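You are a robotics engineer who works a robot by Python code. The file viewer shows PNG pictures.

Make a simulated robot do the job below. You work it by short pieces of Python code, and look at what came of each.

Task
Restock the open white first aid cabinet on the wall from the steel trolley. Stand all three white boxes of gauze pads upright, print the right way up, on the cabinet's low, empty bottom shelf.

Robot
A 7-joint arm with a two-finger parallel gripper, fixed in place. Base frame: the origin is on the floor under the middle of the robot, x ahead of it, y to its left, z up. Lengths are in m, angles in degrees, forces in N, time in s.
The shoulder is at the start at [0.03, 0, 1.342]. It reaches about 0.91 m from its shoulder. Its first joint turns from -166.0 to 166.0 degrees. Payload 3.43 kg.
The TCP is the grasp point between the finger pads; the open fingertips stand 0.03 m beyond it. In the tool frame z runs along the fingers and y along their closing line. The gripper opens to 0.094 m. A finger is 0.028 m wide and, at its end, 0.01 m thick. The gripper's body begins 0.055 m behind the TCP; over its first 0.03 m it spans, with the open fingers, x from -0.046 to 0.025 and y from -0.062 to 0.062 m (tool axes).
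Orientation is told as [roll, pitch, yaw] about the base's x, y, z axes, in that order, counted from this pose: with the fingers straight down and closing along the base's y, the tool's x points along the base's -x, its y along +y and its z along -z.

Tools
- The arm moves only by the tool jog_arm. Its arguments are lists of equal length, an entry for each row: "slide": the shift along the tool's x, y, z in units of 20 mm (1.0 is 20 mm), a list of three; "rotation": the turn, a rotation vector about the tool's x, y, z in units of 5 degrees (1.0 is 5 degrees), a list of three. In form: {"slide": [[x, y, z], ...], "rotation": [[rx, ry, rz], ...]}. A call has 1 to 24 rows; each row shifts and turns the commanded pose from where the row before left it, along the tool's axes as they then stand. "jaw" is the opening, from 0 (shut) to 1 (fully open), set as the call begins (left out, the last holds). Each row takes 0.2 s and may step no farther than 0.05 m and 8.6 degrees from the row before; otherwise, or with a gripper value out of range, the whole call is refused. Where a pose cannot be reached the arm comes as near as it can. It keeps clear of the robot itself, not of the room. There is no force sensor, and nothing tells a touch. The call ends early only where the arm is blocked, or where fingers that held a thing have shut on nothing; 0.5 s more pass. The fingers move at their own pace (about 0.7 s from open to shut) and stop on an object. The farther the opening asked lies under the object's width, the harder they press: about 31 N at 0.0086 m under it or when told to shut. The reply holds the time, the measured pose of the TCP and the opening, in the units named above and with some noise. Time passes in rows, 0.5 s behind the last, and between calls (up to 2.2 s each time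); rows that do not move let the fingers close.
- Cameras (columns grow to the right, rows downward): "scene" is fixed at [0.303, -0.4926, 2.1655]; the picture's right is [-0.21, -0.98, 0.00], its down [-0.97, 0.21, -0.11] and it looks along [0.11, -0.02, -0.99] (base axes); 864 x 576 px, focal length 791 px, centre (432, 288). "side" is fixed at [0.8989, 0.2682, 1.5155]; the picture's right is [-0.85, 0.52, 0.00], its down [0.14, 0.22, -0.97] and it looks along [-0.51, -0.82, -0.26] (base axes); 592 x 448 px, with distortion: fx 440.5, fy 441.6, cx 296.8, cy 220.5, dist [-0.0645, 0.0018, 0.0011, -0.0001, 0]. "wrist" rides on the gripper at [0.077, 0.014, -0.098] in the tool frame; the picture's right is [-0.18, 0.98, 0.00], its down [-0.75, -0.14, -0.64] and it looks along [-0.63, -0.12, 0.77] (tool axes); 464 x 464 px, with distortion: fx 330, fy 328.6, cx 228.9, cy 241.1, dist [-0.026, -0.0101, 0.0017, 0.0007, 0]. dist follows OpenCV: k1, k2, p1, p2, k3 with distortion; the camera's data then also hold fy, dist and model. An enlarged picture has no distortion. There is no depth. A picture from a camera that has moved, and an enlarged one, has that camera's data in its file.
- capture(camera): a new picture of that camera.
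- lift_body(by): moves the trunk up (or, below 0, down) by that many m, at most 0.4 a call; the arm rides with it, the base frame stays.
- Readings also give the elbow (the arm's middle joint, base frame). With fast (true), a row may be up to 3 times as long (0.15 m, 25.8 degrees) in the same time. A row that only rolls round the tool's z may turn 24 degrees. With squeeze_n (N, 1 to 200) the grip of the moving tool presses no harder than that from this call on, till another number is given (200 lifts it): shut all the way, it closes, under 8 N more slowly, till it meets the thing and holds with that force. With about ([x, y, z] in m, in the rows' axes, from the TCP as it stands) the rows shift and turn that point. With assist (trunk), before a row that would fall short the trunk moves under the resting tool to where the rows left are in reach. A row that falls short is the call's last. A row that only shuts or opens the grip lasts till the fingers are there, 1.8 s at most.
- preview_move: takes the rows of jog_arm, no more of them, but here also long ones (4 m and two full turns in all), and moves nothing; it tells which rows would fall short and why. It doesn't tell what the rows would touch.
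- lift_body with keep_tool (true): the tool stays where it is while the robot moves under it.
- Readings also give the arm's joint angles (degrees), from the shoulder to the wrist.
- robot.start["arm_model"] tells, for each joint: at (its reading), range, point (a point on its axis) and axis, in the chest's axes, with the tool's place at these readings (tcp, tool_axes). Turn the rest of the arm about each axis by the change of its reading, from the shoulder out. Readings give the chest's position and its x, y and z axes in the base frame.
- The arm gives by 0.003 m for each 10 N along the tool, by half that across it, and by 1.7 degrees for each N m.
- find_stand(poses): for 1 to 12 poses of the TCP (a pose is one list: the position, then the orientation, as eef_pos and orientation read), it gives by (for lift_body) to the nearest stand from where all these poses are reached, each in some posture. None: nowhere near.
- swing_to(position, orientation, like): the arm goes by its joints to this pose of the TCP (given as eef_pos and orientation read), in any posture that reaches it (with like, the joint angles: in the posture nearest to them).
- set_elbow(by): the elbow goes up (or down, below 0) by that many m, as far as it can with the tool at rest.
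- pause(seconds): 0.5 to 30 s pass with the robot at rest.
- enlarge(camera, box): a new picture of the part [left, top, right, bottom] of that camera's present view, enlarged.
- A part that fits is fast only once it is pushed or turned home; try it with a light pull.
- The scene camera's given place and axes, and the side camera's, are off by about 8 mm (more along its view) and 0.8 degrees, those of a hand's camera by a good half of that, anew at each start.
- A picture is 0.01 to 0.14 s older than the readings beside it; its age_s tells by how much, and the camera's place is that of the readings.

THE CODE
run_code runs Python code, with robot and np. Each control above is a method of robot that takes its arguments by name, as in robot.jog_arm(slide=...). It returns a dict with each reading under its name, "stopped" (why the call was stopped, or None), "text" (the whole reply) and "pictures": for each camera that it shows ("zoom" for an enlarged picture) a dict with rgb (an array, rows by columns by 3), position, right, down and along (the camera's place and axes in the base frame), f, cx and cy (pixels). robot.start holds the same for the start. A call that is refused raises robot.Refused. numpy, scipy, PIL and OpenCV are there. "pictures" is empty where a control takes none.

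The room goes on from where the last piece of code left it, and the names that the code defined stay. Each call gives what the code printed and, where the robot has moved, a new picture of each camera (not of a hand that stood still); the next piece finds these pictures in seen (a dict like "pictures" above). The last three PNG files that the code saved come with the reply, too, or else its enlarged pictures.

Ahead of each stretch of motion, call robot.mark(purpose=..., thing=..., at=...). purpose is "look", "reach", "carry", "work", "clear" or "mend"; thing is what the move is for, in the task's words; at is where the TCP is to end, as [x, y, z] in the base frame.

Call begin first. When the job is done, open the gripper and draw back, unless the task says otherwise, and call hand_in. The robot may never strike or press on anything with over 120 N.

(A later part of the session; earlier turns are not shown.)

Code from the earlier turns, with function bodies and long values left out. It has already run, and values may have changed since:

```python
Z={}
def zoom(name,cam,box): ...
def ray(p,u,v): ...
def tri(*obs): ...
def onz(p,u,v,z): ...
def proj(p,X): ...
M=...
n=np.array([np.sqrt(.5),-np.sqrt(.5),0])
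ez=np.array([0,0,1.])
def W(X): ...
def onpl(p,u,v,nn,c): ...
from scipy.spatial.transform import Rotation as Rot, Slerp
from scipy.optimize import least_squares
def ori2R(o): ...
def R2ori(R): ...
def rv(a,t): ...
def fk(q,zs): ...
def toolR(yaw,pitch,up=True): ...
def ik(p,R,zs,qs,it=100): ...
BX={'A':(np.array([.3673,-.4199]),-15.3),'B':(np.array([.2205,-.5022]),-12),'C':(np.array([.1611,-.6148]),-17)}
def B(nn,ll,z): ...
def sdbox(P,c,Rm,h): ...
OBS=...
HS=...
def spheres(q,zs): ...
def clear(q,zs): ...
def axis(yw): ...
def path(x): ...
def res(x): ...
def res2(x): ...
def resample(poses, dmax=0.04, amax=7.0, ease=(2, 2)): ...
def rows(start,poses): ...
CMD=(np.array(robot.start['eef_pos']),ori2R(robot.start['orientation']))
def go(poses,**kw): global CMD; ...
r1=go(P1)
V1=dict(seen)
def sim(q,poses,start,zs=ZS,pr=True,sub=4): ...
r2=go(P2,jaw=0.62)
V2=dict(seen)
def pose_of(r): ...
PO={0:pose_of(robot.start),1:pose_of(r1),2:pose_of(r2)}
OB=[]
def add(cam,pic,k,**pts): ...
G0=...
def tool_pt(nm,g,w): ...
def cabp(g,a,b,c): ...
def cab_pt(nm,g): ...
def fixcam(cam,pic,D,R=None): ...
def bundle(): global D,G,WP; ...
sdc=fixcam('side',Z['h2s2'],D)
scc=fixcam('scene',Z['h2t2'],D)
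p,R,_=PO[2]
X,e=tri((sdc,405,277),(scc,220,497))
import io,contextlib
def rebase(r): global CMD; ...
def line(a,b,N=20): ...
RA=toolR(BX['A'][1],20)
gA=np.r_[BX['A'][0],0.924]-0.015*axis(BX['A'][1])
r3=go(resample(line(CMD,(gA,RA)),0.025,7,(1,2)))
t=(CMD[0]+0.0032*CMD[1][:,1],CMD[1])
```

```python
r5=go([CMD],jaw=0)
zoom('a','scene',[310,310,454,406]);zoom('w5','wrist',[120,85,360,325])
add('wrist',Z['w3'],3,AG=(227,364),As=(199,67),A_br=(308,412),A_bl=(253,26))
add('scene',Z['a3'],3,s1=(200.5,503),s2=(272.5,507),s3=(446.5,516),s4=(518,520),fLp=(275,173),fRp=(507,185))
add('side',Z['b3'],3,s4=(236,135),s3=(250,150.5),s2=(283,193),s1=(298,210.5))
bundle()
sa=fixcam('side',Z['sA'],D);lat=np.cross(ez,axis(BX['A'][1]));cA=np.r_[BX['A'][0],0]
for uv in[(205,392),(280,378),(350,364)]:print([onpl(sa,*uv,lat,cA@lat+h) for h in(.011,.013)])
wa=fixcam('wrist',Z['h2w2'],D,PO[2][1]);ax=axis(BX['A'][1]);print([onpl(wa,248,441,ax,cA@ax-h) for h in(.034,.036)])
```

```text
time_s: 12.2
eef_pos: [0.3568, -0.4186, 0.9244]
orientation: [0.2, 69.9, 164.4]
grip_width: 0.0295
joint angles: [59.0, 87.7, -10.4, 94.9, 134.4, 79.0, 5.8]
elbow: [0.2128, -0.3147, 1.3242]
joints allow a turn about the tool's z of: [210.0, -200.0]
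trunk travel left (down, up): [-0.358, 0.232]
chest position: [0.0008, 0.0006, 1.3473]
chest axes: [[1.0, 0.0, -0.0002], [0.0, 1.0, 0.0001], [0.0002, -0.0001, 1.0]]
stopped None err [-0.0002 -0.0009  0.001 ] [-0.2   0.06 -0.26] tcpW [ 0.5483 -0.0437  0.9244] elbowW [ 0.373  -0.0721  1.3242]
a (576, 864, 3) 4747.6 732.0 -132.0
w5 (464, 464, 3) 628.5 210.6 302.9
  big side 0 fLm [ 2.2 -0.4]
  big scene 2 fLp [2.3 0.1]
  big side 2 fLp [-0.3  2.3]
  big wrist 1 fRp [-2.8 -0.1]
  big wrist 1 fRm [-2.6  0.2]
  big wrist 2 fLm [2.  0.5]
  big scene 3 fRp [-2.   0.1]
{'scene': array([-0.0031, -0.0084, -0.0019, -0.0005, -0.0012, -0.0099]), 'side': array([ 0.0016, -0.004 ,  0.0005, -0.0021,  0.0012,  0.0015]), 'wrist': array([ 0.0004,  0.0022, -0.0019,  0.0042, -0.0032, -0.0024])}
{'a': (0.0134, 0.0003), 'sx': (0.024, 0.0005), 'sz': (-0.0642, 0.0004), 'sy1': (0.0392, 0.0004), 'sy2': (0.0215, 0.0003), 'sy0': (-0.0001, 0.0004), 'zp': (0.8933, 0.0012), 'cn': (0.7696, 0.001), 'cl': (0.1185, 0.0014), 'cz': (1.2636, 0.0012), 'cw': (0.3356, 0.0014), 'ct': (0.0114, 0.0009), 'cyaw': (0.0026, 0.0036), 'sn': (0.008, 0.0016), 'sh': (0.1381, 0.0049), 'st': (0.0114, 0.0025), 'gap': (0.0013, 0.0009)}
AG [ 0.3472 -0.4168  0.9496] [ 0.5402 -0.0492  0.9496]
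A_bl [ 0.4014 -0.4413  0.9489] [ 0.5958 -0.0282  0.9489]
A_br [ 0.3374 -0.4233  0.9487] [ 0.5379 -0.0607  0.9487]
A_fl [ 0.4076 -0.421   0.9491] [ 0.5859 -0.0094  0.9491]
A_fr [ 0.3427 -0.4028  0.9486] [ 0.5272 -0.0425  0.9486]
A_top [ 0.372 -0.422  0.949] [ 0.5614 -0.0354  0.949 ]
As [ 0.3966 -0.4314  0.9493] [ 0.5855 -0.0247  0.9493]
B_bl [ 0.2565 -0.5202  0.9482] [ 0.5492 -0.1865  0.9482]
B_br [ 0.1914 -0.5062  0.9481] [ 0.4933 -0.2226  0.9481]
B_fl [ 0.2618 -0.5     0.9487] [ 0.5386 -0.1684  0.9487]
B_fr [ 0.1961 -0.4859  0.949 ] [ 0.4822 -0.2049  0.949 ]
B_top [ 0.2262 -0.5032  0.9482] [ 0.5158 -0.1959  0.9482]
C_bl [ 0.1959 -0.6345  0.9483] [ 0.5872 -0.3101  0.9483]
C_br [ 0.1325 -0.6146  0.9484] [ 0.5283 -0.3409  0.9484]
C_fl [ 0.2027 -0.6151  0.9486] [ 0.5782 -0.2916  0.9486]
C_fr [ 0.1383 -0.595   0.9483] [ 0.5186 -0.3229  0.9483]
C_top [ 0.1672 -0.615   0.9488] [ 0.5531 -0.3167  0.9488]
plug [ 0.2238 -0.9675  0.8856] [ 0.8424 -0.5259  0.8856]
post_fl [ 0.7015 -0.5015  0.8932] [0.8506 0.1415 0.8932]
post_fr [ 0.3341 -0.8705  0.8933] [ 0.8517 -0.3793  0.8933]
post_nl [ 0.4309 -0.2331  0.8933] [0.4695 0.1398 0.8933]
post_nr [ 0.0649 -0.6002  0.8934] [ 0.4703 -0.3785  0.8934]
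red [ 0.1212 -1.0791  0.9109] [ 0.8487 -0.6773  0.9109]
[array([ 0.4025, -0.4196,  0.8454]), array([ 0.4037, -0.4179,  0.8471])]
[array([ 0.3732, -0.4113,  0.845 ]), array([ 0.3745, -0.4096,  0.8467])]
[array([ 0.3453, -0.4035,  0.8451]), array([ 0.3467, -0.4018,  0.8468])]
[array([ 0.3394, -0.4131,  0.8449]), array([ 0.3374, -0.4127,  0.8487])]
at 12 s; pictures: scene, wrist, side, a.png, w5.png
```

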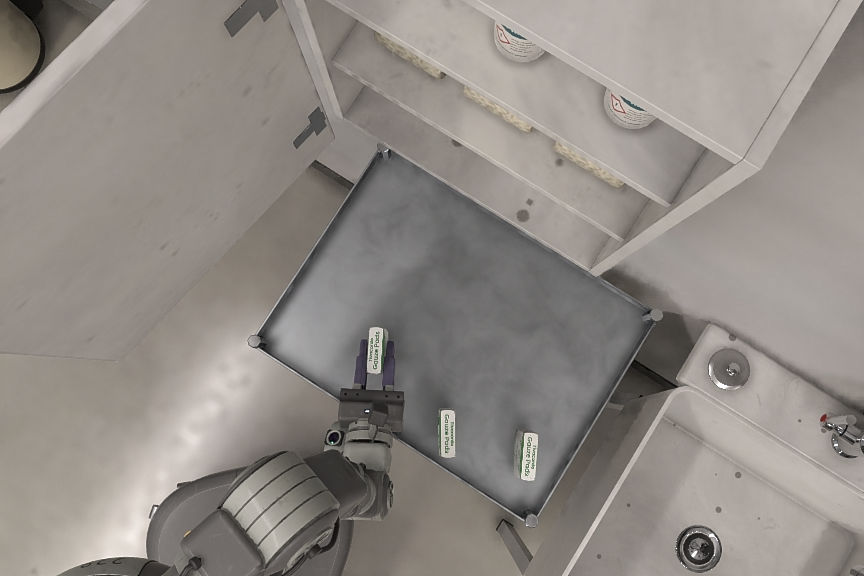

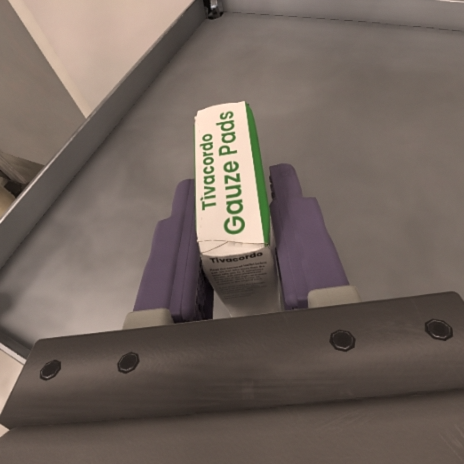

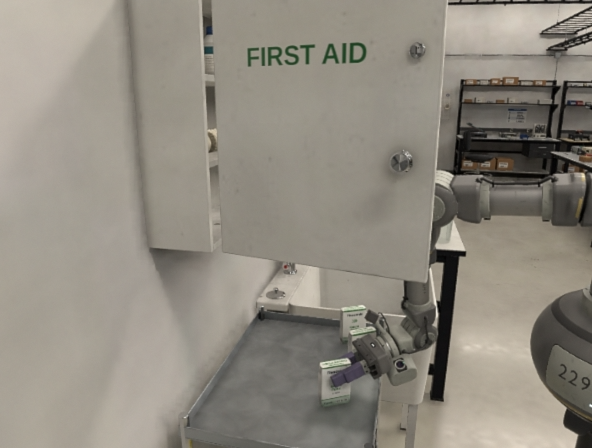

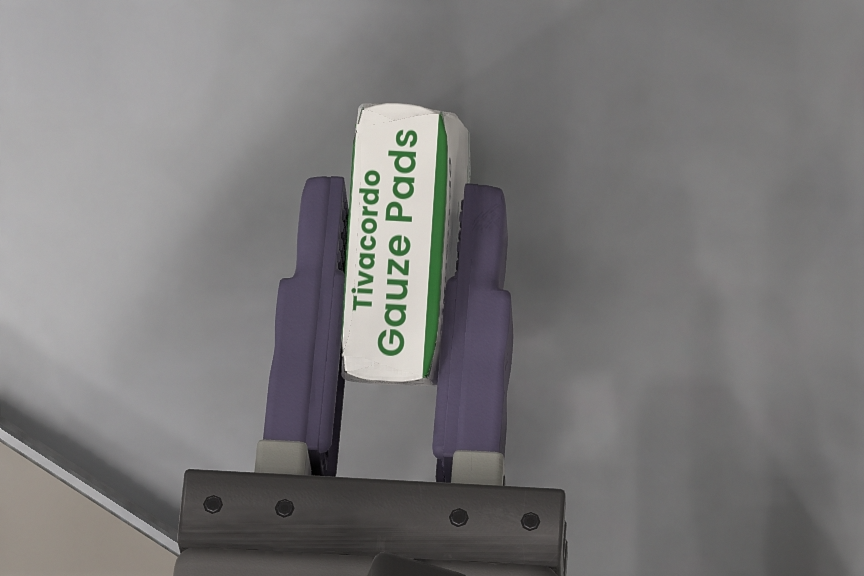

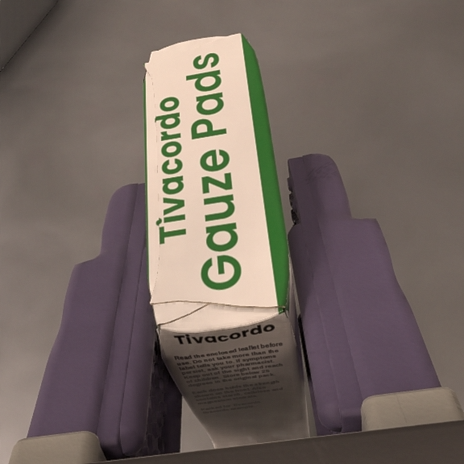

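```python
HS+= [([-.042,-.042,z],.036) for z in(-.11,-.14)];HP=np.array([h[0] for h in HS]);HR=np.array([h[1] for h in HS])
from math import comb
def bez(pts,Ra,Rb,N=80,r0=0.1,r1=0.9):
    pts=np.array(pts);m=len(pts)-1;w=Rot.from_matrix(Ra.T@Rb).as_rotvec();out=[]
    for s in np.linspace(0,1,N):
        p=sum(comb(m,i)*s**i*(1-s)**(m-i)*pts[i] for i in range(m+1));u=np.clip((s-r0)/(r1-r0),0,1);u=u*u*(3-2*u)
        out.append((p,Ra@Rot.from_rotvec(w*u).as_matrix()))
    return out
rebase(r5);ZS=r5['chest position'][2];q5=np.array(r5['joint angles'])
RP=toolR(-45,20)
def carry(ll,RP,z=1.357):
    e=B(.695,ll,z);p=CMD[0]
    return resample(bez([p,p+.2*ez,e-.09*n-.04*ez,e],CMD[1],RP),0.04,6,(3,3))
for ll in (0.015,-0.01):
    print(ll);Pc=carry(ll,RP);q=sim(q5,Pc[::1],CMD,ZS,pr=(ll>0));sim(q,[(B(.81,ll,1.342),RP)],Pc[-1],ZS)
```

```text
0.015
[ 59.  86. -10.  97. 134.  79.   6.] tcp [ 0.548 -0.044  0.934] elb [ 0.374 -0.073  1.336] {'trolley': 0.01} 
[ 59.  83. -11. 100. 134.  79.   6.] tcp [ 0.548 -0.043  0.954] elb [ 0.374 -0.071  1.356] {'trolley': 0.027} 
[ 58.  78. -11. 104. 134.  79.   6.] tcp [ 0.55  -0.042  0.984] elb [ 0.374 -0.068  1.385] {'trolley': 0.054} 
[ 57.  72. -11. 109. 134.  78.   7.] tcp [ 0.553 -0.039  1.024] elb [ 0.369 -0.061  1.424] {'trolley': 0.091} 
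[ 56.  66. -11. 114. 135.  76.   9.] tcp [ 0.557 -0.035  1.063] elb [ 0.36  -0.052  1.463] {} 
[ 55.  59. -11. 118. 138.  74.  10.] tcp [ 0.564 -0.03   1.102] elb [ 0.347 -0.041  1.501] {} 
[ 53.  53. -11. 121. 141.  70.  11.] tcp [ 0.572 -0.025  1.141] elb [ 0.33  -0.028  1.537] {} 
[ 50.  47. -10. 123. 146.  65.  13.] tcp [ 0.581 -0.018  1.179] elb [ 0.309 -0.013  1.57 ] {} 
[ 48.  41. -10. 124. 152.  58.  14.] tcp [ 0.593 -0.011  1.217] elb [0.286 0.003 1.598] {'door': 0.077} 
[ 44.  36. -10. 123. 159.  51.  14.] tcp [ 0.608 -0.004  1.253] elb [0.264 0.018 1.621] {'door': 0.058} 
[ 36.  33. -16. 120. 164.  44.  17.] tcp [0.626 0.003 1.288] elb [0.247 0.046 1.634] {'door': 0.048} 
[ 22.  34. -31. 115. 164.  38.  27.] tcp [0.649 0.01  1.32 ] elb [0.238 0.094 1.633] {'door': 0.039, 'knob': 0.087, 'cab': 0.082} 
[ 22.  33. -31. 111. 164.  32.  28.] tcp [0.67  0.013 1.341] elb [0.236 0.094 1.634] {'door': 0.032, 'knob': 0.085, 'cab': 0.062} 
[ 23.  34. -30. 107. 162.  29.  30.] tcp [0.686 0.015 1.352] elb [0.239 0.091 1.632] {'door': 0.028, 'knob': 0.087, 'cab': 0.045} 
[ 23.  34. -29. 105. 161.  28.  31.] tcp [0.695 0.015 1.357] elb [0.243 0.089 1.63 ] {'door': 0.026, 'knob': 0.088, 'cab': 0.036} 
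[ 34.  49. -20.  75. 153.  16.  39.] tcp [0.81  0.015 1.342] elb [0.316 0.065 1.558] {'door': 0.013, 'knob': 0.087, 'cab': -0.079, 'wall': 0.052} 
-0.01
[ 42.  48. -10.  75. 155.  15.  30.] tcp [ 0.81  -0.01   1.342] elb [0.317 0.03  1.562] {'door': 0.038, 'cab': -0.079, 'wall': 0.052}
at 12 s; pictures: none, as the robot has not moved
```

```python
def carry(ll,RP,z=1.357,r0=.35,r1=1):
    e=B(.695,ll,z);p=CMD[0]
    return resample(bez([p,p+.2*ez,e-.07*n-.05*ez,e],CMD[1],RP,r0=r0,r1=r1),0.04,6,(3,3))
Pc=carry(-0.02,RP);q=sim(q5,Pc,CMD,ZS);sim(q,[(B(.81,-.02,1.342),RP)],Pc[-1],ZS)
print(robot.preview_move(**rows(CMD,Pc))['text'])
```

```text
[ 59.  86. -10.  97. 134.  79.   6.] tcp [ 0.548 -0.044  0.934] elb [ 0.374 -0.073  1.336] {'trolley': 0.01} 
[ 59.  83. -11. 100. 134.  79.   6.] tcp [ 0.549 -0.044  0.954] elb [ 0.374 -0.071  1.356] {'trolley': 0.026} 
[ 58.  78. -11. 104. 134.  79.   7.] tcp [ 0.55  -0.043  0.983] elb [ 0.373 -0.068  1.385] {'trolley': 0.053} 
[ 57.  72. -12. 108. 133.  78.   8.] tcp [ 0.554 -0.042  1.023] elb [ 0.369 -0.063  1.423] {'trolley': 0.09} 
[ 57.  66. -12. 112. 132.  76.  10.] tcp [ 0.56  -0.04   1.062] elb [ 0.36  -0.056  1.46 ] {} 
[ 56.  61. -13. 114. 130.  74.  13.] tcp [ 0.568 -0.038  1.101] elb [ 0.348 -0.049  1.495] {} 
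[ 55.  55. -14. 115. 129.  71.  16.] tcp [ 0.577 -0.036  1.139] elb [ 0.333 -0.04   1.527] {} 
[ 53.  49. -14. 116. 130.  67.  19.] tcp [ 0.588 -0.033  1.177] elb [ 0.316 -0.03   1.557] {} 
[ 51.  44. -14. 117. 133.  62.  22.] tcp [ 0.602 -0.03   1.214] elb [ 0.297 -0.018  1.584] {'door': 0.096} 
[ 48.  39. -14. 117. 138.  55.  24.] tcp [ 0.618 -0.028  1.25 ] elb [ 0.277 -0.003  1.608] {'door': 0.081, 'cab': 0.098} 
[ 45.  35. -14. 116. 145.  48.  25.] tcp [ 0.635 -0.025  1.284] elb [0.259 0.012 1.625] {'door': 0.074, 'cab': 0.086} 
[ 41.  33. -15. 113. 153.  39.  24.] tcp [ 0.654 -0.022  1.314] elb [0.247 0.026 1.635] {'door': 0.069, 'cab': 0.071} 
[ 38.  32. -16. 109. 159.  33.  23.] tcp [ 0.673 -0.021  1.337] elb [0.242 0.037 1.638] {'door': 0.065, 'cab': 0.056} 
[ 37.  32. -17. 106. 161.  29.  23.] tcp [ 0.687 -0.02   1.351] elb [0.242 0.041 1.638] {'door': 0.062, 'cab': 0.044} 
[ 37.  32. -16. 104. 160.  28.  24.] tcp [ 0.695 -0.02   1.357] elb [0.244 0.041 1.637] {'door': 0.061, 'cab': 0.036} 
[ 44.  48.  -9.  75. 153.  15.  30.] tcp [ 0.81  -0.02   1.342] elb [0.317 0.022 1.562] {'door': 0.047, 'cab': -0.079, 'wall': 0.052} 
every row is in reach
at 12 s; pictures: scene, wrist, side
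```

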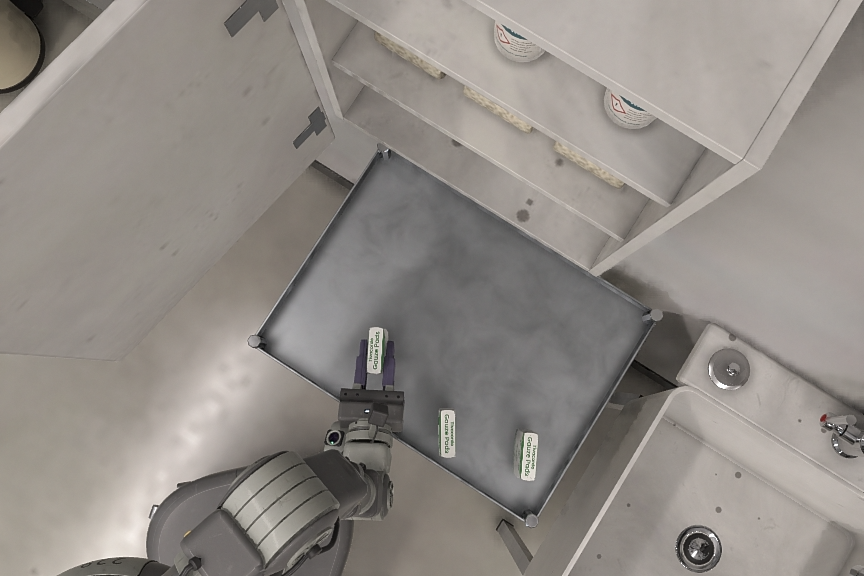

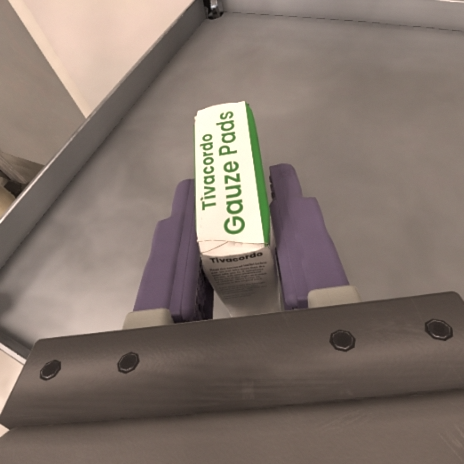

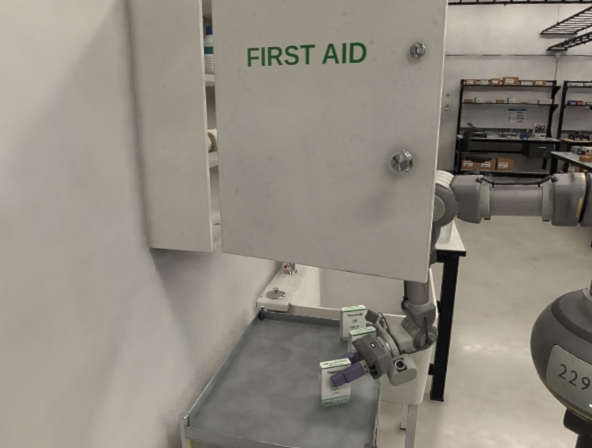

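```python
robot.mark(purpose='carry',thing='first box of gauze pads',at=B(.808,-.02,1.342).round(3).tolist())
r6=go(Pc);PO[6]=pose_of(r6)
zoom('t6','scene',[350,110,560,250]);zoom('w6','wrist',[120,85,360,325]);zoom('w6b','wrist',[224,0,464,240])
```

```text
time_s: 16.1
eef_pos: [0.4301, -0.4681, 1.2786]
orientation: [0.1, 70.0, 147.8]
grip_width: 0.0007
joint angles: [46.0, 35.0, -13.4, 116.0, 144.2, 47.9, 24.8]
elbow: [0.1879, -0.1773, 1.6201]
joints allow a turn about the tool's z of: [190.0, -270.0]
trunk travel left (down, up): [-0.352, 0.238]
chest position: [0.0002, 0.0006, 1.343]
chest axes: [[1.0, 0.0, -0.0002], [0.0, 1.0, 0.0002], [0.0002, -0.0002, 1.0]]
stopped in row 12: the held thing left the tool; the commanded pose is now the measured one
stopped stopped in row 12: the held thing left the tool; the commanded pose is now the measured one err [-0.0472  0.0375 -0.0784] [-0.03  0.02 12.71] tcpW [ 0.6351 -0.0269  1.2786] elbowW [0.2582 0.0075 1.6201]
t6 (576, 864, 3) 3255.5 337.4 732.3
w6 (464, 464, 3) 628.5 210.6 302.9
w6b (464, 464, 3) 605.1 11.3 465.8
at 16 s; pictures: scene, wrist, side, t6.png, w6.png, w6b.png
```

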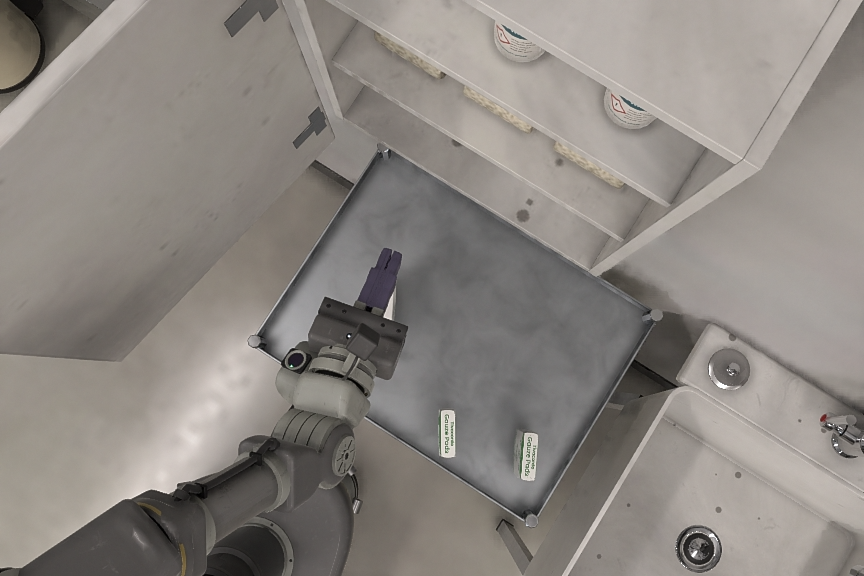

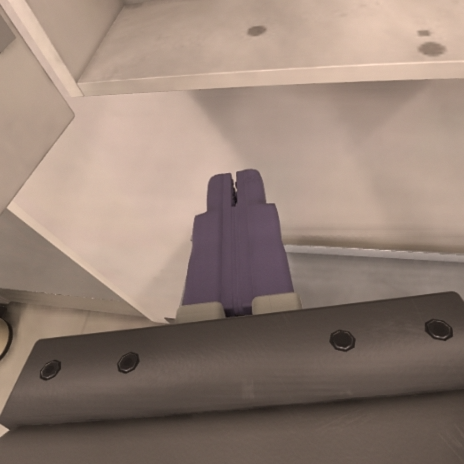

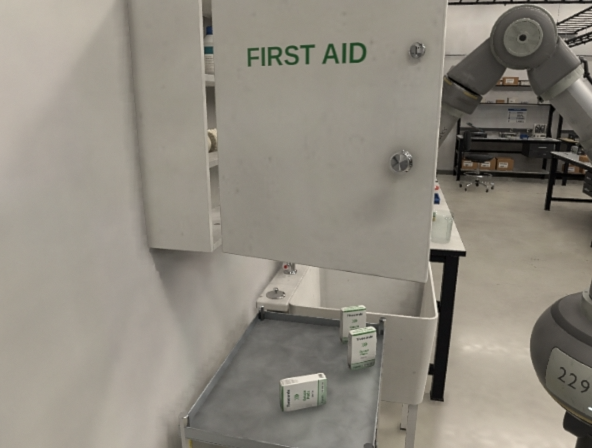

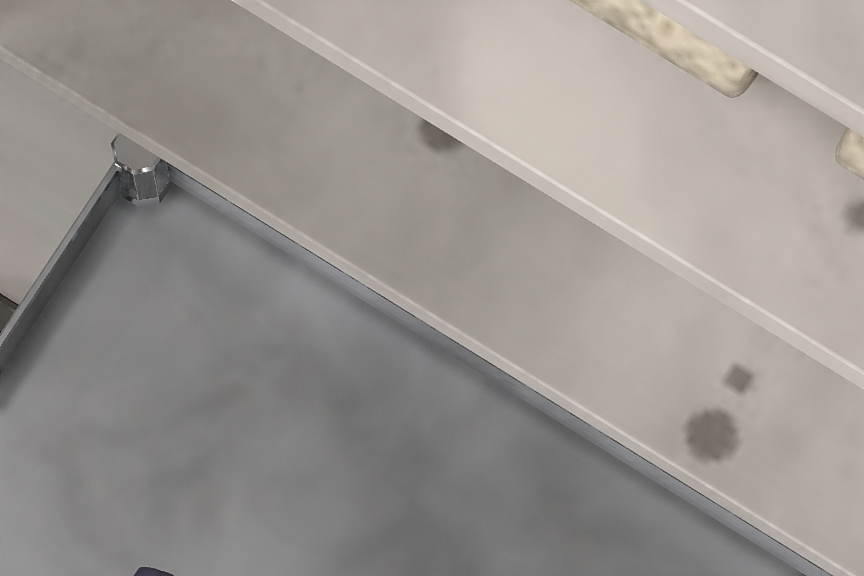

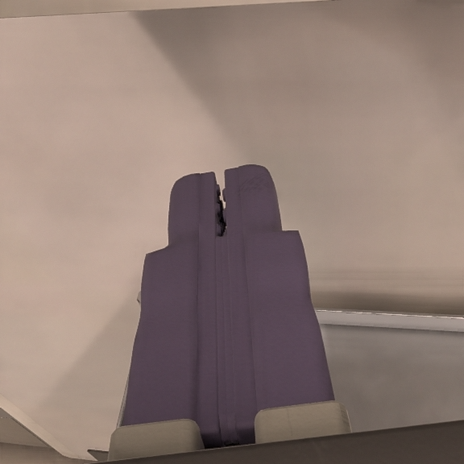

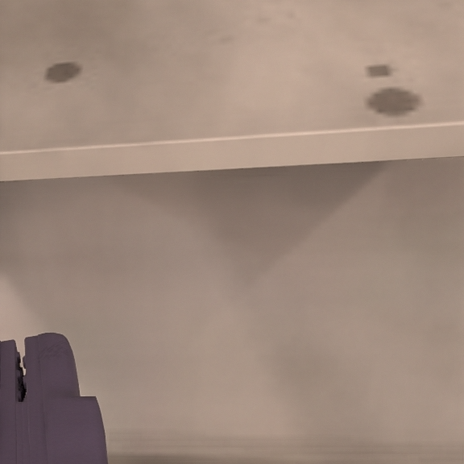

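```python
V6=dict(seen);rebase(r6);ZS=r6['chest position'][2]
zoom('fA','side',[255,355,353,429]);zoom('fAt','scene',[320,255,464,351]);zoom('w6c','wrist',[20,0,180,160])
```

```text
fA (450, 592, 3) 2606.8 252.6 -798.3
fAt (576, 864, 3) 4747.6 672.0 198.0
w6c (464, 464, 3) 894.1 593.7 685.3
at 16 s; pictures: fA.png, fAt.png, w6c.png
```

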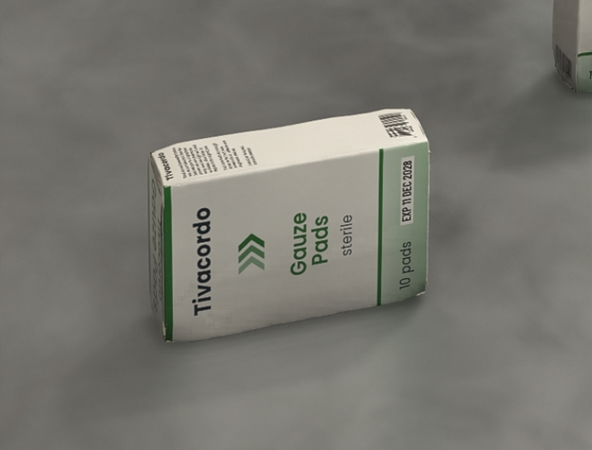

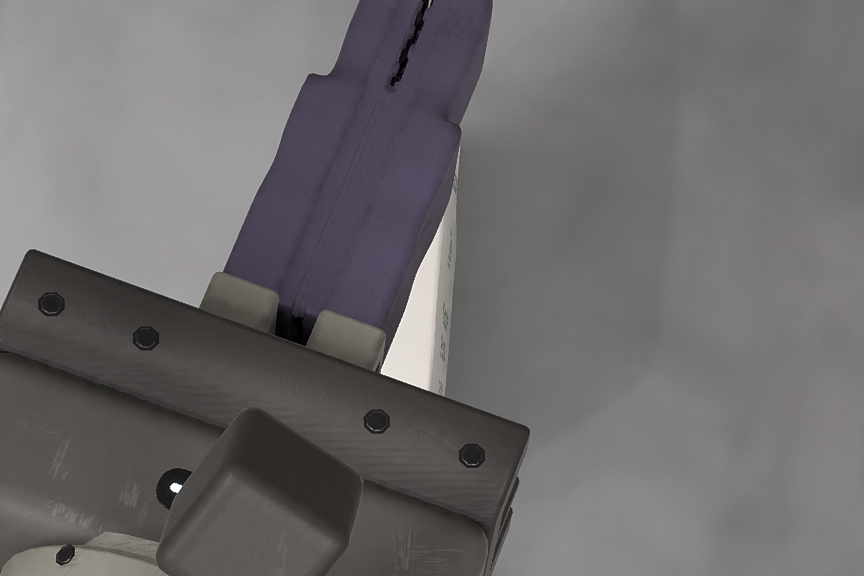

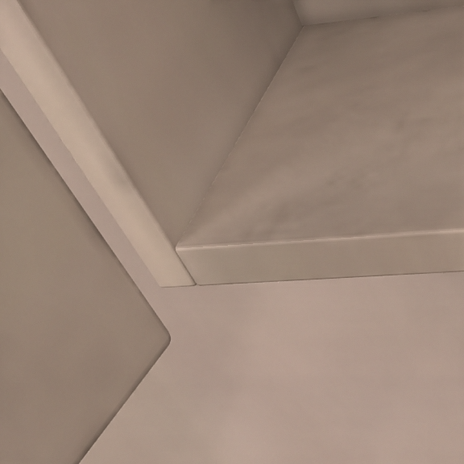

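```python
add('scene',Z['fAt'],6,s1=(51,304),s2=(146,338),s3=(377,421),s4=(472,455))
add('wrist',Z['w6c'],6,cFL=(176,247),cBL=(196,286),cBLo=(161,287))
add('wrist',Z['w6b'],6,spot1=(394,101.5),spot2=(379,71),spot3=(63,72))
add('scene',Z['t6'],0,spot1=(712,434.5),spot2=(739,378),spot3=(440,129))
with contextlib.redirect_stdout(io.StringIO()) as f_: bundle()
print(f_.getvalue().split('AG [')[0])
print('back corner',W(onz(fixcam('wrist',Z['w6c'],D,PO[6][1]),300,26,G['cz'])))
fa=fixcam('side',Z['fA'],D)
for zt in(.914,.916):
    T=np.array([onz(fa,*uv,zt) for uv in[(167,186),(427,141),(153,151),(412,108)]]);d=T[0]-T[1]+T[2]-T[3]
    print(T,T.mean(0),np.degrees(np.arctan2(d[1],d[0])),np.linalg.norm(d)/2)
print([onz(fa,*uv,.847) for uv in[(167,342),(425,293)]])
ft=fixcam('scene',Z['fAt'],D);print([onz(ft,*uv,.915) for uv in[(440,225),(430,388)]])
cF=T.mean(0);yF=np.degrees(np.arctan2(d[1],d[0]))
q6=np.array(r6['joint angles'])
for th in(105,110):
    RF=toolR(yF,th);gF=np.r_[cF[:2],0.846+.036+.012]+0.017*axis(yF);preF=gF-0.085*RF[:,2]
    Pm=resample(bez([CMD[0],preF+.08*ez,preF],CMD[1],RF,r0=0,r1=1),0.04,8)
    print(th,len(Pm));q=sim(q6,Pm+[(gF,RF)],CMD,ZS)
```

```text
big side 0 fLm [ 2.3 -0.8]
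  big scene 1 fLp [-0.2 -2. ]
  big scene 2 fLp [ 2.4 -0.1]
  big side 2 fLp [-0.5  2.2]
  big wrist 1 fRp [-3.   0.2]
  big wrist 1 fRm [-2.9  0.4]
  big wrist 2 fLm [2.1 0.6]
{'scene': array([-0.0023, -0.0086, -0.0012, -0.0008, -0.002 , -0.0102]), 'side': array([ 0.0012, -0.0025,  0.0013, -0.0019,  0.0022,  0.0005]), 'wrist': array([-0.002 ,  0.0044, -0.0045,  0.0045, -0.0036, -0.0032])}
{'a': (0.0134, 0.0003), 'sx': (0.0239, 0.0005), 'sz': (-0.0645, 0.0004), 'sy1': (0.0394, 0.0003), 'sy2': (0.0216, 0.0003), 'sy0': (-0.0004, 0.0003), 'zp': (0.8933, 0.0012), 'cn': (0.7695, 0.0007), 'cl': (0.1191, 0.0008), 'cz': (1.2619, 0.0008), 'cw': (0.3364, 0.0012), 'ct': (0.0111, 0.0006), 'cyaw': (0.0035, 0.0025), 'sn': (0.0084, 0.0014), 'sh': (0.1376, 0.0043), 'st': (0.0115, 0.0025), 'gap': (0.0013, 0.0009)}

back corner [0.884  0.1212 1.2619]
[[ 0.4907 -0.4539  0.914 ]
 [ 0.3937 -0.4259  0.914 ]
 [ 0.4848 -0.4748  0.914 ]
 [ 0.3866 -0.4459  0.914 ]] [ 0.439  -0.4501  0.914 ] -16.2511872537602 0.10166200125907424
[[ 0.4921 -0.4515  0.916 ]
 [ 0.3953 -0.4236  0.916 ]
 [ 0.4862 -0.4724  0.916 ]
 [ 0.3883 -0.4436  0.916 ]] [ 0.4405 -0.4478  0.916 ] -16.23647132564714 0.10139400869873919
[array([ 0.4917, -0.4536,  0.847 ]), array([ 0.3936, -0.4255,  0.847 ])]
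[array([ 0.457 , -0.4666,  0.915 ]), array([ 0.4156, -0.4551,  0.915 ])]
105 14
[ 46.  37. -13. 116. 145.  49.  24.] tcp [ 0.636 -0.024  1.266] elb [0.268 0.009 1.612] {'door': 0.074, 'cab': 0.083} 
[ 45.  40. -13. 115. 146.  49.  23.] tcp [ 0.64 -0.02  1.24] elb [0.282 0.012 1.598] {'door': 0.071, 'cab': 0.082} 
[ 44.  44. -13. 112. 145.  44.  24.] tcp [ 0.644 -0.013  1.201] elb [0.299 0.016 1.581] {'door': 0.082, 'cab': 0.092} 
[ 44.  46. -12. 108. 139.  36.  27.] tcp [ 0.648 -0.008  1.168] elb [0.309 0.018 1.568] {'door': 0.089} 
[ 46.  48.  -9. 103. 130.  26.  34.] tcp [ 0.651 -0.004  1.142] elb [0.317 0.012 1.558] {'door': 0.09, 'cab': 0.095} 
[ 51.  50.  -1.  98. 113.  14.  45.] tcp [ 0.653 -0.     1.12 ] elb [ 0.323 -0.009  1.547] {'door': 0.08, 'cab': 0.075} 
[47. 53. -5. 93. 72. 14. 87.] tcp [0.655 0.002 1.1  ] elb [0.334 0.01  1.532] {'door': 0.069, 'cab': 0.058} 
[ 36.  58. -20.  86.  60.  25. 106.] tcp [0.656 0.005 1.082] elb [0.347 0.062 1.504] {'door': 0.035, 'knob': 0.072, 'cab': 0.047} 
[ 31.  64. -28.  78.  53.  35. 118.] tcp [0.658 0.007 1.064] elb [0.357 0.089 1.471] {'door': 0.007, 'knob': 0.035, 'cab': 0.048} 
[ 29.  71. -33.  69.  47.  45. 127.] tcp [0.659 0.009 1.046] elb [0.366 0.1   1.435] {'door': -0.007, 'knob': 0.018, 'cab': 0.06} 
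[ 29.  77. -37.  58.  42.  56. 134.] tcp [0.66  0.011 1.028] elb [0.374 0.1   1.395] {'door': -0.009, 'knob': 0.016, 'cab': 0.043, 'trolley': 0.093} 
[ 31.  85. -39.  43.  38.  68. 140.] tcp [0.662 0.012 1.008] elb [0.381 0.085 1.345] {'door': 0.005, 'knob': 0.045, 'cab': 0.024, 'trolley': 0.074} 
[ 36.  94. -40.  23.  36.  79. 147.] tcp [0.662 0.013 0.989] elb [0.381 0.052 1.288] {'door': 0.02, 'cab': 0.022, 'trolley': 0.057} 
[ 41. 101. -43.   7.  36.  86. 151.] tcp [0.662 0.014 0.976] elb [0.373 0.02  1.244] {'door': 0.038, 'cab': 0.033, 'trolley': 0.045} FAIL
[ 42. 109. -50.   7.  44.  80. 151.] tcp [0.643 0.003 0.894] elb [0.359 0.012 1.204] {'door': 0.07, 'trolley': -0.036} FAIL
110 15
[ 46.  37. -13. 116. 145.  49.  24.] tcp [ 0.637 -0.024  1.267] elb [0.268 0.009 1.613] {'door': 0.074, 'cab': 0.083} 
[ 45.  40. -13. 114. 146.  49.  23.] tcp [ 0.64  -0.02   1.242] elb [0.282 0.012 1.599] {'door': 0.07, 'cab': 0.081} 
[ 44.  44. -13. 112. 145.  44.  24.] tcp [ 0.646 -0.013  1.204] elb [0.298 0.016 1.582] {'door': 0.079, 'cab': 0.089} 
[ 44.  46. -12. 108. 140.  36.  27.] tcp [ 0.65  -0.007  1.172] elb [0.308 0.018 1.569] {'door': 0.086} 
[ 45.  48.  -9. 103. 131.  26.  33.] tcp [ 0.653 -0.003  1.147] elb [0.316 0.014 1.56 ] {'door': 0.087, 'cab': 0.094} 
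[ 50.  50.  -1.  99. 116.  15.  44.] tcp [0.656 0.001 1.126] elb [ 0.322 -0.006  1.55 ] {'door': 0.079, 'cab': 0.075} 
[47. 53. -3. 93. 75. 13. 85.] tcp [0.658 0.004 1.107] elb [0.332 0.006 1.535] {'door': 0.067, 'cab': 0.056} 
[ 36.  57. -19.  87.  62.  24. 105.] tcp [0.66  0.006 1.089] elb [0.344 0.061 1.509] {'door': 0.037, 'knob': 0.076, 'cab': 0.043} 
[ 31.  63. -28.  79.  54.  34. 118.] tcp [0.662 0.008 1.072] elb [0.354 0.089 1.478] {'door': 0.008, 'knob': 0.038, 'cab': 0.04} 
[ 28.  69. -33.  71.  48.  44. 126.] tcp [0.664 0.011 1.056] elb [0.363 0.102 1.444] {'door': -0.008, 'knob': 0.019, 'cab': 0.049} 
[ 28.  75. -37.  60.  43.  54. 133.] tcp [0.665 0.012 1.04 ] elb [0.372 0.103 1.406] {'door': -0.011, 'knob': 0.013, 'cab': 0.045} 
[ 30.  82. -39.  47.  39.  65. 140.] tcp [0.666 0.014 1.023] elb [0.379 0.092 1.362] {'door': -0.002, 'knob': 0.031, 'cab': 0.022, 'trolley': 0.089} 
[ 37.  94. -41.  21.  36.  82. 148.] tcp [0.668 0.016 1.004] elb [0.382 0.049 1.289] {'door': 0.017, 'cab': 0.009, 'wall': 0.095, 'trolley': 0.071} 
[ 37.  98. -46.  16.  38.  86. 149.] tcp [0.668 0.017 0.987] elb [0.378 0.044 1.268] {'door': 0.018, 'cab': 0.023, 'trolley': 0.058} FAIL
[ 36.  99. -51.  16.  43.  87. 149.] tcp [0.668 0.017 0.974] elb [0.376 0.046 1.261] {'door': 0.018, 'cab': 0.035, 'trolley': 0.047} FAIL
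[ 37. 107. -57.  16.  51.  81. 148.] tcp [0.643 0.003 0.894] elb [0.364 0.04  1.219] {'door': 0.047, 'trolley': -0.032} FAIL
at 16 s; pictures: none, as the robot has not moved
```

```python
cF=np.array([0.4388,-0.4503]);yF=-16.0
def jl(qa,qb,N=9,box=None):
    for s in np.linspace(0,1,N):
        q=qa+(qb-qa)*s;t,R,P,A=fk(q,ZS)
        ex='' if box is None else 'box-cab %.3f boxz %.3f'%(sdbox(t+box@R.T,*OBS['cab']).min(),(t+box@R.T)[:,2].min())
        print(q.round(0),'tcp',W(t).round(3),'elb',W(P[3]).round(3),{k:round(float(v),3) for k,v in clear(q,ZS).items() if v<.1},ex)
for th in(90,95,100):
    RF=toolR(yF,th);gF=np.r_[cF,0.846+.036+.010]+0.012*axis(yF);preF=gF+0.08*ez
    qg,e=ik(gF,RF,ZS,[52,85,20,45,152,-55,0]);qp,e2=ik(preF,RF,ZS,qg);print(th,'grasp',qg.round(0),round(e,4),'pre',qp.round(0),clear(qg,ZS))
    jl(q6,qp)
    Pm=resample([CMD]+[fk(q6+(qp-q6)*s,ZS)[:2] for s in np.linspace(0,1,60)[1:]],0.04,7);print(len(Pm),'rows give',sim(q6,Pm,CMD,ZS,pr=False).round(0))
```

```text
90 grasp [ 57.  90.  22.  50. 148. -45. -17.] 0.0 pre [ 59.  78.  23.  61. 148. -46. -15.] {'door': np.float64(0.11015962894175008), 'knob': np.float64(0.1675625768742504), 'cab': np.float64(0.13375911930139733), 'wall': np.float64(0.14305968121404725), 'trolley': np.float64(-0.04099773462678423)}
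[ 46.  35. -13. 116. 144.  48.  25.] tcp [ 0.635 -0.026  1.281] elb [0.259 0.009 1.621] {'door': 0.076, 'cab': 0.085} 
[ 48.  40.  -9. 109. 145.  36.  20.] tcp [ 0.658 -0.024  1.231] elb [0.284 0.004 1.597] {'door': 0.077, 'cab': 0.066} 
[ 49.  46.  -4. 102. 145.  24.  15.] tcp [ 0.675 -0.021  1.182] elb [ 0.306 -0.002  1.571] {'door': 0.087, 'cab': 0.079} 
[ 51.  51.   0.  95. 146.  13.  10.] tcp [ 0.684 -0.018  1.136] elb [ 0.326 -0.009  1.543] {'door': 0.079, 'cab': 0.059} 
[ 52.  56.   5.  89. 146.   1.   5.] tcp [ 0.687 -0.014  1.094] elb [ 0.342 -0.017  1.513] {'door': 0.066, 'cab': 0.041} 
[ 54.  62.   9.  82. 147. -11.   0.] tcp [ 0.683 -0.011  1.056] elb [ 0.356 -0.025  1.482] {'door': 0.072, 'cab': 0.051} 
[ 55.  67.  14.  75. 147. -23.  -5.] tcp [ 0.673 -0.007  1.022] elb [ 0.366 -0.033  1.451] {'door': 0.067, 'cab': 0.078, 'trolley': 0.082} 
[ 57.  73.  18.  68. 148. -35. -10.] tcp [ 0.658 -0.004  0.994] elb [ 0.373 -0.041  1.418] {'door': 0.069, 'cab': 0.086, 'trolley': 0.057} 
[ 59.  78.  23.  61. 148. -46. -15.] tcp [ 0.639 -0.002  0.972] elb [ 0.377 -0.05   1.385] {'door': 0.079, 'cab': 0.081, 'trolley': 0.039} 
13 rows give [ 64.  81.  35.  61. 133. -51.  -7.]
95 grasp [ 54.  93.  22.  42. 148. -54. -18.] 0.0 pre [ 56.  80.  22.  55. 149. -54. -15.] {'door': np.float64(0.10122289154145736), 'knob': np.float64(0.16288618265166738), 'cab': np.float64(0.12479881527047443), 'wall': np.float64(0.1353482006987066), 'trolley': np.float64(-0.04091860666259449)}
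[ 46.  35. -13. 116. 144.  48.  25.] tcp [ 0.635 -0.026  1.281] elb [0.259 0.009 1.621] {'door': 0.076, 'cab': 0.085} 
[ 47.  41.  -9. 108. 145.  35.  20.] tcp [ 0.662 -0.024  1.23 ] elb [0.285 0.005 1.595] {'door': 0.077, 'cab': 0.063} 
[ 49.  46.  -4. 101. 145.  22.  15.] tcp [ 0.681 -0.021  1.18 ] elb [0.309 0.    1.568] {'door': 0.085, 'cab': 0.076} 
[ 50.  52.  -0.  93. 146.  10.  10.] tcp [ 0.692 -0.017  1.134] elb [ 0.329 -0.005  1.538] {'door': 0.073, 'cab': 0.049} 
[ 51.  58.   4.  85. 147.  -3.   5.] tcp [ 0.695 -0.013  1.092] elb [ 0.346 -0.011  1.506] {'door': 0.06, 'cab': 0.032} 
[ 52.  63.   9.  78. 147. -16.  -0.] tcp [ 0.69  -0.01   1.053] elb [ 0.36  -0.017  1.473] {'door': 0.062, 'cab': 0.047} 
[ 54.  69.  13.  70. 148. -29.  -5.] tcp [ 0.679 -0.006  1.02 ] elb [ 0.371 -0.024  1.439] {'door': 0.056, 'cab': 0.079, 'trolley': 0.079} 
[ 55.  75.  18.  63. 148. -41. -10.] tcp [ 0.662 -0.004  0.993] elb [ 0.378 -0.03   1.405] {'door': 0.058, 'cab': 0.071, 'trolley': 0.055} 
[ 56.  80.  22.  55. 149. -54. -15.] tcp [ 0.639 -0.002  0.972] elb [ 0.381 -0.036  1.37 ] {'door': 0.07, 'cab': 0.068, 'trolley': 0.039} 
14 rows give [ 61.  83.  33.  55. 136. -58. -10.]
100 grasp [ 51.  98.  22.  30. 149. -64. -20.] 0.0 pre [ 54.  84.  22.  47. 149. -63. -16.] {'door': np.float64(0.09220479071935075), 'knob': np.float64(0.16535275126643378), 'cab': np.float64(0.11812506995105235), 'wall': np.float64(0.1282458379836294), 'trolley': np.float64(-0.040692643426727945)}
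[ 46.  35. -13. 116. 144.  48.  25.] tcp [ 0.635 -0.026  1.281] elb [0.259 0.009 1.621] {'door': 0.076, 'cab': 0.085} 
[ 47.  41.  -9. 107. 145.  34.  20.] tcp [ 0.666 -0.024  1.229] elb [0.287 0.006 1.593] {'door': 0.077, 'cab': 0.06} 
[ 48.  47.  -5.  99. 145.  20.  15.] tcp [ 0.688 -0.02   1.179] elb [0.312 0.003 1.564] {'door': 0.083, 'cab': 0.071} 
[ 49.  53.  -0.  90. 146.   6.   9.] tcp [ 0.701 -0.016  1.132] elb [ 0.334 -0.001  1.531] {'door': 0.066, 'cab': 0.038} 
[ 50.  59.   4.  82. 147.  -7.   4.] tcp [ 0.704 -0.012  1.089] elb [ 0.351 -0.005  1.497] {'door': 0.053, 'cab': 0.022} 
[ 51.  65.   9.  73. 147. -21.  -1.] tcp [ 0.699 -0.008  1.051] elb [ 0.365 -0.009  1.462] {'door': 0.051, 'cab': 0.045} 
[ 52.  71.  13.  65. 148. -35.  -6.] tcp [ 0.686 -0.005  1.018] elb [ 0.376 -0.014  1.425] {'door': 0.044, 'cab': 0.065, 'trolley': 0.075} 
[ 53.  77.  17.  56. 149. -49. -11.] tcp [ 0.666 -0.003  0.992] elb [ 0.382 -0.018  1.387] {'door': 0.048, 'cab': 0.057, 'trolley': 0.053} 
[ 54.  84.  22.  47. 149. -63. -16.] tcp [ 0.639 -0.002  0.972] elb [ 0.384 -0.022  1.35 ] {'door': 0.062, 'cab': 0.057, 'trolley': 0.039} 
15 rows give [ 57.  85.  31.  47. 138. -65. -13.]
at 16 s; pictures: none, as the robot has not moved
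```

```python
RF=toolR(yF,93);gF=np.r_[cF,0.846+.036+.008]+0.012*axis(yF);preF=gF-0.08*RF[:,2]
qp,e=ik(preF,RF,ZS,[58,78,23,60,148,-50,-15])
dj=[fk(q6+(qp-q6)*s,ZS)[:2] for s in np.linspace(0,1,60)]
dj=[(0.5*p+0.5*(CMD[0]+(preF-CMD[0])*np.clip((CMD[0][2]-p[2])/(CMD[0][2]-preF[2]),0,1)),R) for p,R in dj];dj[0]=CMD;dj[-1]=(preF,RF)
Pm=resample(dj,0.04,7);q=sim(q6,Pm+[(gF,RF)],CMD,ZS)
for ll in(-.02,-.15):
    print(ll);e=B(.70,ll,1.34);R3=toolR(-45,3)
    Pc=resample(bez([gF,gF+.2*ez,e-.07*n-.05*ez,e],RF,R3,r0=.08,r1=.9),0.04,7,(3,3));sim(q,Pc+[(B(.815,ll,1.325),R3)],(gF,RF),ZS)
print(robot.preview_move(**rows(CMD,Pm+[(gF,RF)]))['text'])
```

```text
[ 45.  36. -14. 115. 144.  46.  24.] tcp [ 0.638 -0.026  1.269] elb [0.264 0.011 1.616] {'door': 0.075, 'cab': 0.082} 
[ 44.  38. -14. 113. 144.  42.  23.] tcp [ 0.644 -0.024  1.248] elb [0.274 0.017 1.607] {'door': 0.074, 'cab': 0.077} 
[ 42.  41. -15. 110. 144.  36.  22.] tcp [ 0.652 -0.022  1.217] elb [0.289 0.025 1.592] {'door': 0.084, 'cab': 0.077} 
[ 41.  45. -15. 106. 143.  30.  22.] tcp [ 0.658 -0.019  1.185] elb [0.303 0.032 1.576] {'door': 0.082, 'cab': 0.089} 
[ 40.  48. -14. 102. 140.  23.  24.] tcp [ 0.663 -0.016  1.153] elb [0.316 0.036 1.559] {'door': 0.072, 'cab': 0.087} 
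[ 42.  51. -11.  98. 135.  15.  26.] tcp [ 0.666 -0.014  1.123] elb [0.328 0.032 1.542] {'door': 0.07, 'cab': 0.071} 
[ 46.  54.  -3.  93. 128.   5.  27.] tcp [ 0.667 -0.011  1.094] elb [0.338 0.012 1.524] {'door': 0.064, 'cab': 0.059} 
[ 54.  59.   9.  88. 124.  -7.  24.] tcp [ 0.667 -0.008  1.066] elb [ 0.347 -0.022  1.502] {'door': 0.066, 'cab': 0.059} 
[ 58.  63.  18.  83. 126. -19.  16.] tcp [ 0.665 -0.006  1.041] elb [ 0.356 -0.046  1.474] {'door': 0.064, 'cab': 0.07, 'trolley': 0.099} 
[ 60.  68.  23.  77. 128. -28.   8.] tcp [ 0.661 -0.004  1.019] elb [ 0.363 -0.057  1.445] {'door': 0.061, 'cab': 0.087, 'trolley': 0.078} 
[ 61.  73.  27.  70. 132. -37.   1.] tcp [ 0.656 -0.002  1.   ] elb [ 0.369 -0.062  1.417] {'door': 0.061, 'cab': 0.089, 'trolley': 0.06} 
[ 61.  78.  30.  63. 135. -46.  -5.] tcp [ 0.65  -0.001  0.983] elb [ 0.374 -0.062  1.389] {'door': 0.065, 'cab': 0.079, 'trolley': 0.047} 
[ 61.  81.  31.  58. 137. -52.  -9.] tcp [ 0.645 -0.     0.974] elb [ 0.376 -0.06   1.37 ] {'door': 0.069, 'cab': 0.074, 'trolley': 0.04} 
[ 61.  82.  32.  56. 137. -55. -10.] tcp [ 0.643 -0.     0.97 ] elb [ 0.377 -0.059  1.361] {'door': 0.072, 'cab': 0.072, 'trolley': 0.037} 
[ 58.  93.  31.  45. 137. -53. -13.] tcp [ 0.639 -0.002  0.89 ] elb [ 0.377 -0.044  1.29 ] {'trolley': -0.043} 
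-0.02
[ 59.  92.  31.  47. 137. -53. -13.] tcp [ 0.639 -0.002  0.9  ] elb [ 0.378 -0.047  1.3  ] {'trolley': -0.033} 
[ 60.  89.  31.  50. 137. -53. -12.] tcp [ 0.639 -0.002  0.919] elb [ 0.378 -0.052  1.32 ] {'trolley': -0.014} 
[ 61.  84.  31.  55. 137. -53. -11.] tcp [ 0.639 -0.003  0.948] elb [ 0.378 -0.059  1.347] {'door': 0.088, 'cab': 0.088, 'trolley': 0.015} 
[ 63.  78.  32.  63. 137. -50.  -8.] tcp [ 0.639 -0.004  0.987] elb [ 0.372 -0.07   1.387] {'door': 0.07, 'cab': 0.074, 'trolley': 0.054} 
[ 65.  71.  32.  72. 136. -44.  -4.] tcp [ 0.639 -0.005  1.026] elb [ 0.36  -0.083  1.432] {'door': 0.067, 'cab': 0.082, 'trolley': 0.091} 
[ 67.  65.  32.  80. 135. -35.   1.] tcp [ 0.639 -0.006  1.059] elb [ 0.345 -0.092  1.47 ] {'door': 0.076, 'cab': 0.062} 
[ 69.  59.  30.  87. 133. -27.   6.] tcp [ 0.639 -0.007  1.086] elb [ 0.33  -0.093  1.501] {'door': 0.067, 'cab': 0.053} 
[ 68.  54.  27.  93. 132. -17.  11.] tcp [ 0.64  -0.008  1.111] elb [ 0.317 -0.087  1.528] {'door': 0.069, 'cab': 0.059} 
[ 65.  50.  20.  98. 130.  -7.  18.] tcp [ 0.641 -0.009  1.132] elb [ 0.307 -0.068  1.553] {'door': 0.076, 'cab': 0.072} 
[ 58.  45.   9. 102. 133.   5.  22.] tcp [ 0.642 -0.01   1.153] elb [ 0.3   -0.035  1.573] {'door': 0.082, 'cab': 0.085} 
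[ 50.  43.  -1. 106. 140.  16.  21.] tcp [ 0.644 -0.011  1.173] elb [ 0.294 -0.005  1.585] {'door': 0.079, 'cab': 0.099} 
[ 46.  41.  -6. 109. 148.  24.  18.] tcp [ 0.645 -0.012  1.192] elb [0.289 0.011 1.592] {'door': 0.078, 'cab': 0.099} 
[ 44.  41.  -9. 111. 154.  32.  15.] tcp [ 0.647 -0.013  1.211] elb [0.285 0.02  1.596] {'door': 0.077, 'cab': 0.088} 
[ 43.  40. -11. 113. 160.  39.  13.] tcp [ 0.65  -0.014  1.23 ] elb [0.283 0.025 1.598] {'door': 0.07, 'cab': 0.079} 
[ 41.  40. -13. 114. 164.  47.  12.] tcp [ 0.654 -0.016  1.249] elb [0.283 0.032 1.598] {'door': 0.064, 'cab': 0.073} 
[ 22.  46. -37. 115. 164.  56.  30.] tcp [ 0.659 -0.017  1.269] elb [0.29  0.114 1.573] {'door': 0.034, 'knob': 0.068, 'cab': 0.069} FAIL
[ 24.  45. -33. 114. 164.  60.  26.] tcp [ 0.667 -0.018  1.294] elb [0.288 0.102 1.579] {'door': 0.041, 'knob': 0.076, 'cab': 0.061} FAIL
[ 40.  40. -13. 112. 164.  59.  11.] tcp [ 0.68  -0.019  1.319] elb [0.28  0.037 1.6  ] {'door': 0.035, 'cab': 0.047} FAIL
[ 34.  40. -21. 109. 164.  56.  17.] tcp [ 0.692 -0.02   1.334] elb [0.279 0.058 1.599] {'door': 0.037, 'cab': 0.035} FAIL
[ 25.  43. -33. 107. 164.  55.  26.] tcp [ 0.7  -0.02  1.34] elb [0.283 0.096 1.587] {'door': 0.039, 'knob': 0.083, 'cab': 0.028} FAIL
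[ 37.  55. -19.  78. 164.  40.  21.] tcp [ 0.815 -0.02   1.325] elb [0.338 0.051 1.523] {'door': 0.04, 'knob': 0.091, 'cab': -0.078, 'wall': 0.043} FAIL
-0.15
[ 59.  92.  31.  47. 137. -53. -13.] tcp [ 0.639 -0.002  0.9  ] elb [ 0.378 -0.047  1.3  ] {'trolley': -0.033} 
[ 60.  89.  31.  50. 137. -53. -12.] tcp [ 0.639 -0.003  0.919] elb [ 0.378 -0.053  1.32 ] {'trolley': -0.014} 
[ 61.  84.  31.  55. 137. -53. -11.] tcp [ 0.639 -0.006  0.948] elb [ 0.377 -0.061  1.347] {'door': 0.09, 'cab': 0.088, 'trolley': 0.015} 
[ 64.  78.  32.  62. 137. -50.  -9.] tcp [ 0.639 -0.013  0.987] elb [ 0.371 -0.075  1.387] {'door': 0.079, 'cab': 0.074, 'trolley': 0.053} 
[ 67.  71.  32.  71. 136. -44.  -6.] tcp [ 0.639 -0.022  1.025] elb [ 0.357 -0.093  1.429] {'door': 0.084, 'cab': 0.081, 'trolley': 0.09} 
[ 70.  65.  32.  79. 135. -36.  -2.] tcp [ 0.639 -0.032  1.059] elb [ 0.34  -0.107  1.467] {'door': 0.098, 'cab': 0.063} 
[ 73.  60.  32.  86. 134. -28.   1.] tcp [ 0.639 -0.041  1.086] elb [ 0.323 -0.116  1.496] {'door': 0.1, 'cab': 0.053} 
[ 74.  56.  30.  91. 133. -19.   5.] tcp [ 0.64 -0.05  1.11] elb [ 0.308 -0.119  1.521] {'cab': 0.059} 
[ 74.  52.  27.  96. 132. -10.   9.] tcp [ 0.641 -0.059  1.132] elb [ 0.296 -0.115  1.542] {'cab': 0.072} 
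[ 72.  48.  21. 100. 132.   1.  12.] tcp [ 0.642 -0.068  1.153] elb [ 0.287 -0.102  1.562] {'cab': 0.085} 
[ 69.  45.  14. 103. 136.  11.  12.] tcp [ 0.644 -0.077  1.173] elb [ 0.281 -0.086  1.576] {'cab': 0.099} 
[ 68.  43.  10. 106. 141.  20.  11.] tcp [ 0.645 -0.086  1.192] elb [ 0.277 -0.078  1.585] {'cab': 0.099} 
[ 67.  42.   8. 108. 145.  28.   9.] tcp [ 0.648 -0.095  1.211] elb [ 0.273 -0.077  1.589] {'cab': 0.088} 
[ 68.  41.   7. 109. 148.  36.   7.] tcp [ 0.65  -0.104  1.23 ] elb [ 0.27  -0.079  1.591] {'cab': 0.079} 
[ 69.  41.   7. 110. 151.  43.   6.] tcp [ 0.654 -0.114  1.249] elb [ 0.268 -0.083  1.592] {'cab': 0.073} 
[ 70.  42.   7. 110. 153.  49.   6.] tcp [ 0.659 -0.124  1.27 ] elb [ 0.267 -0.088  1.59 ] {'cab': 0.069} 
[ 71.  42.   8. 108. 155.  54.   7.] tcp [ 0.668 -0.136  1.295] elb [ 0.267 -0.093  1.588] {'cab': 0.062} 
[ 72.  42.   8. 105. 155.  54.   8.] tcp [ 0.68  -0.145  1.319] elb [ 0.265 -0.094  1.59 ] {'cab': 0.05} 
[ 72.  41.   9. 102. 154.  51.  10.] tcp [ 0.692 -0.149  1.334] elb [ 0.264 -0.094  1.591] {'cab': 0.038} 
[ 71.  42.   9. 101. 154.  50.  10.] tcp [ 0.7  -0.15  1.34] elb [ 0.264 -0.093  1.591] {'cab': 0.03} 
[ 67.  57.  10.  71. 152.  35.  14.] tcp [ 0.815 -0.15   1.325] elb [ 0.326 -0.093  1.509] {'cab': -0.081, 'wall': 0.046} 
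every row is in reach
at 16 s; pictures: scene, wrist, side
```

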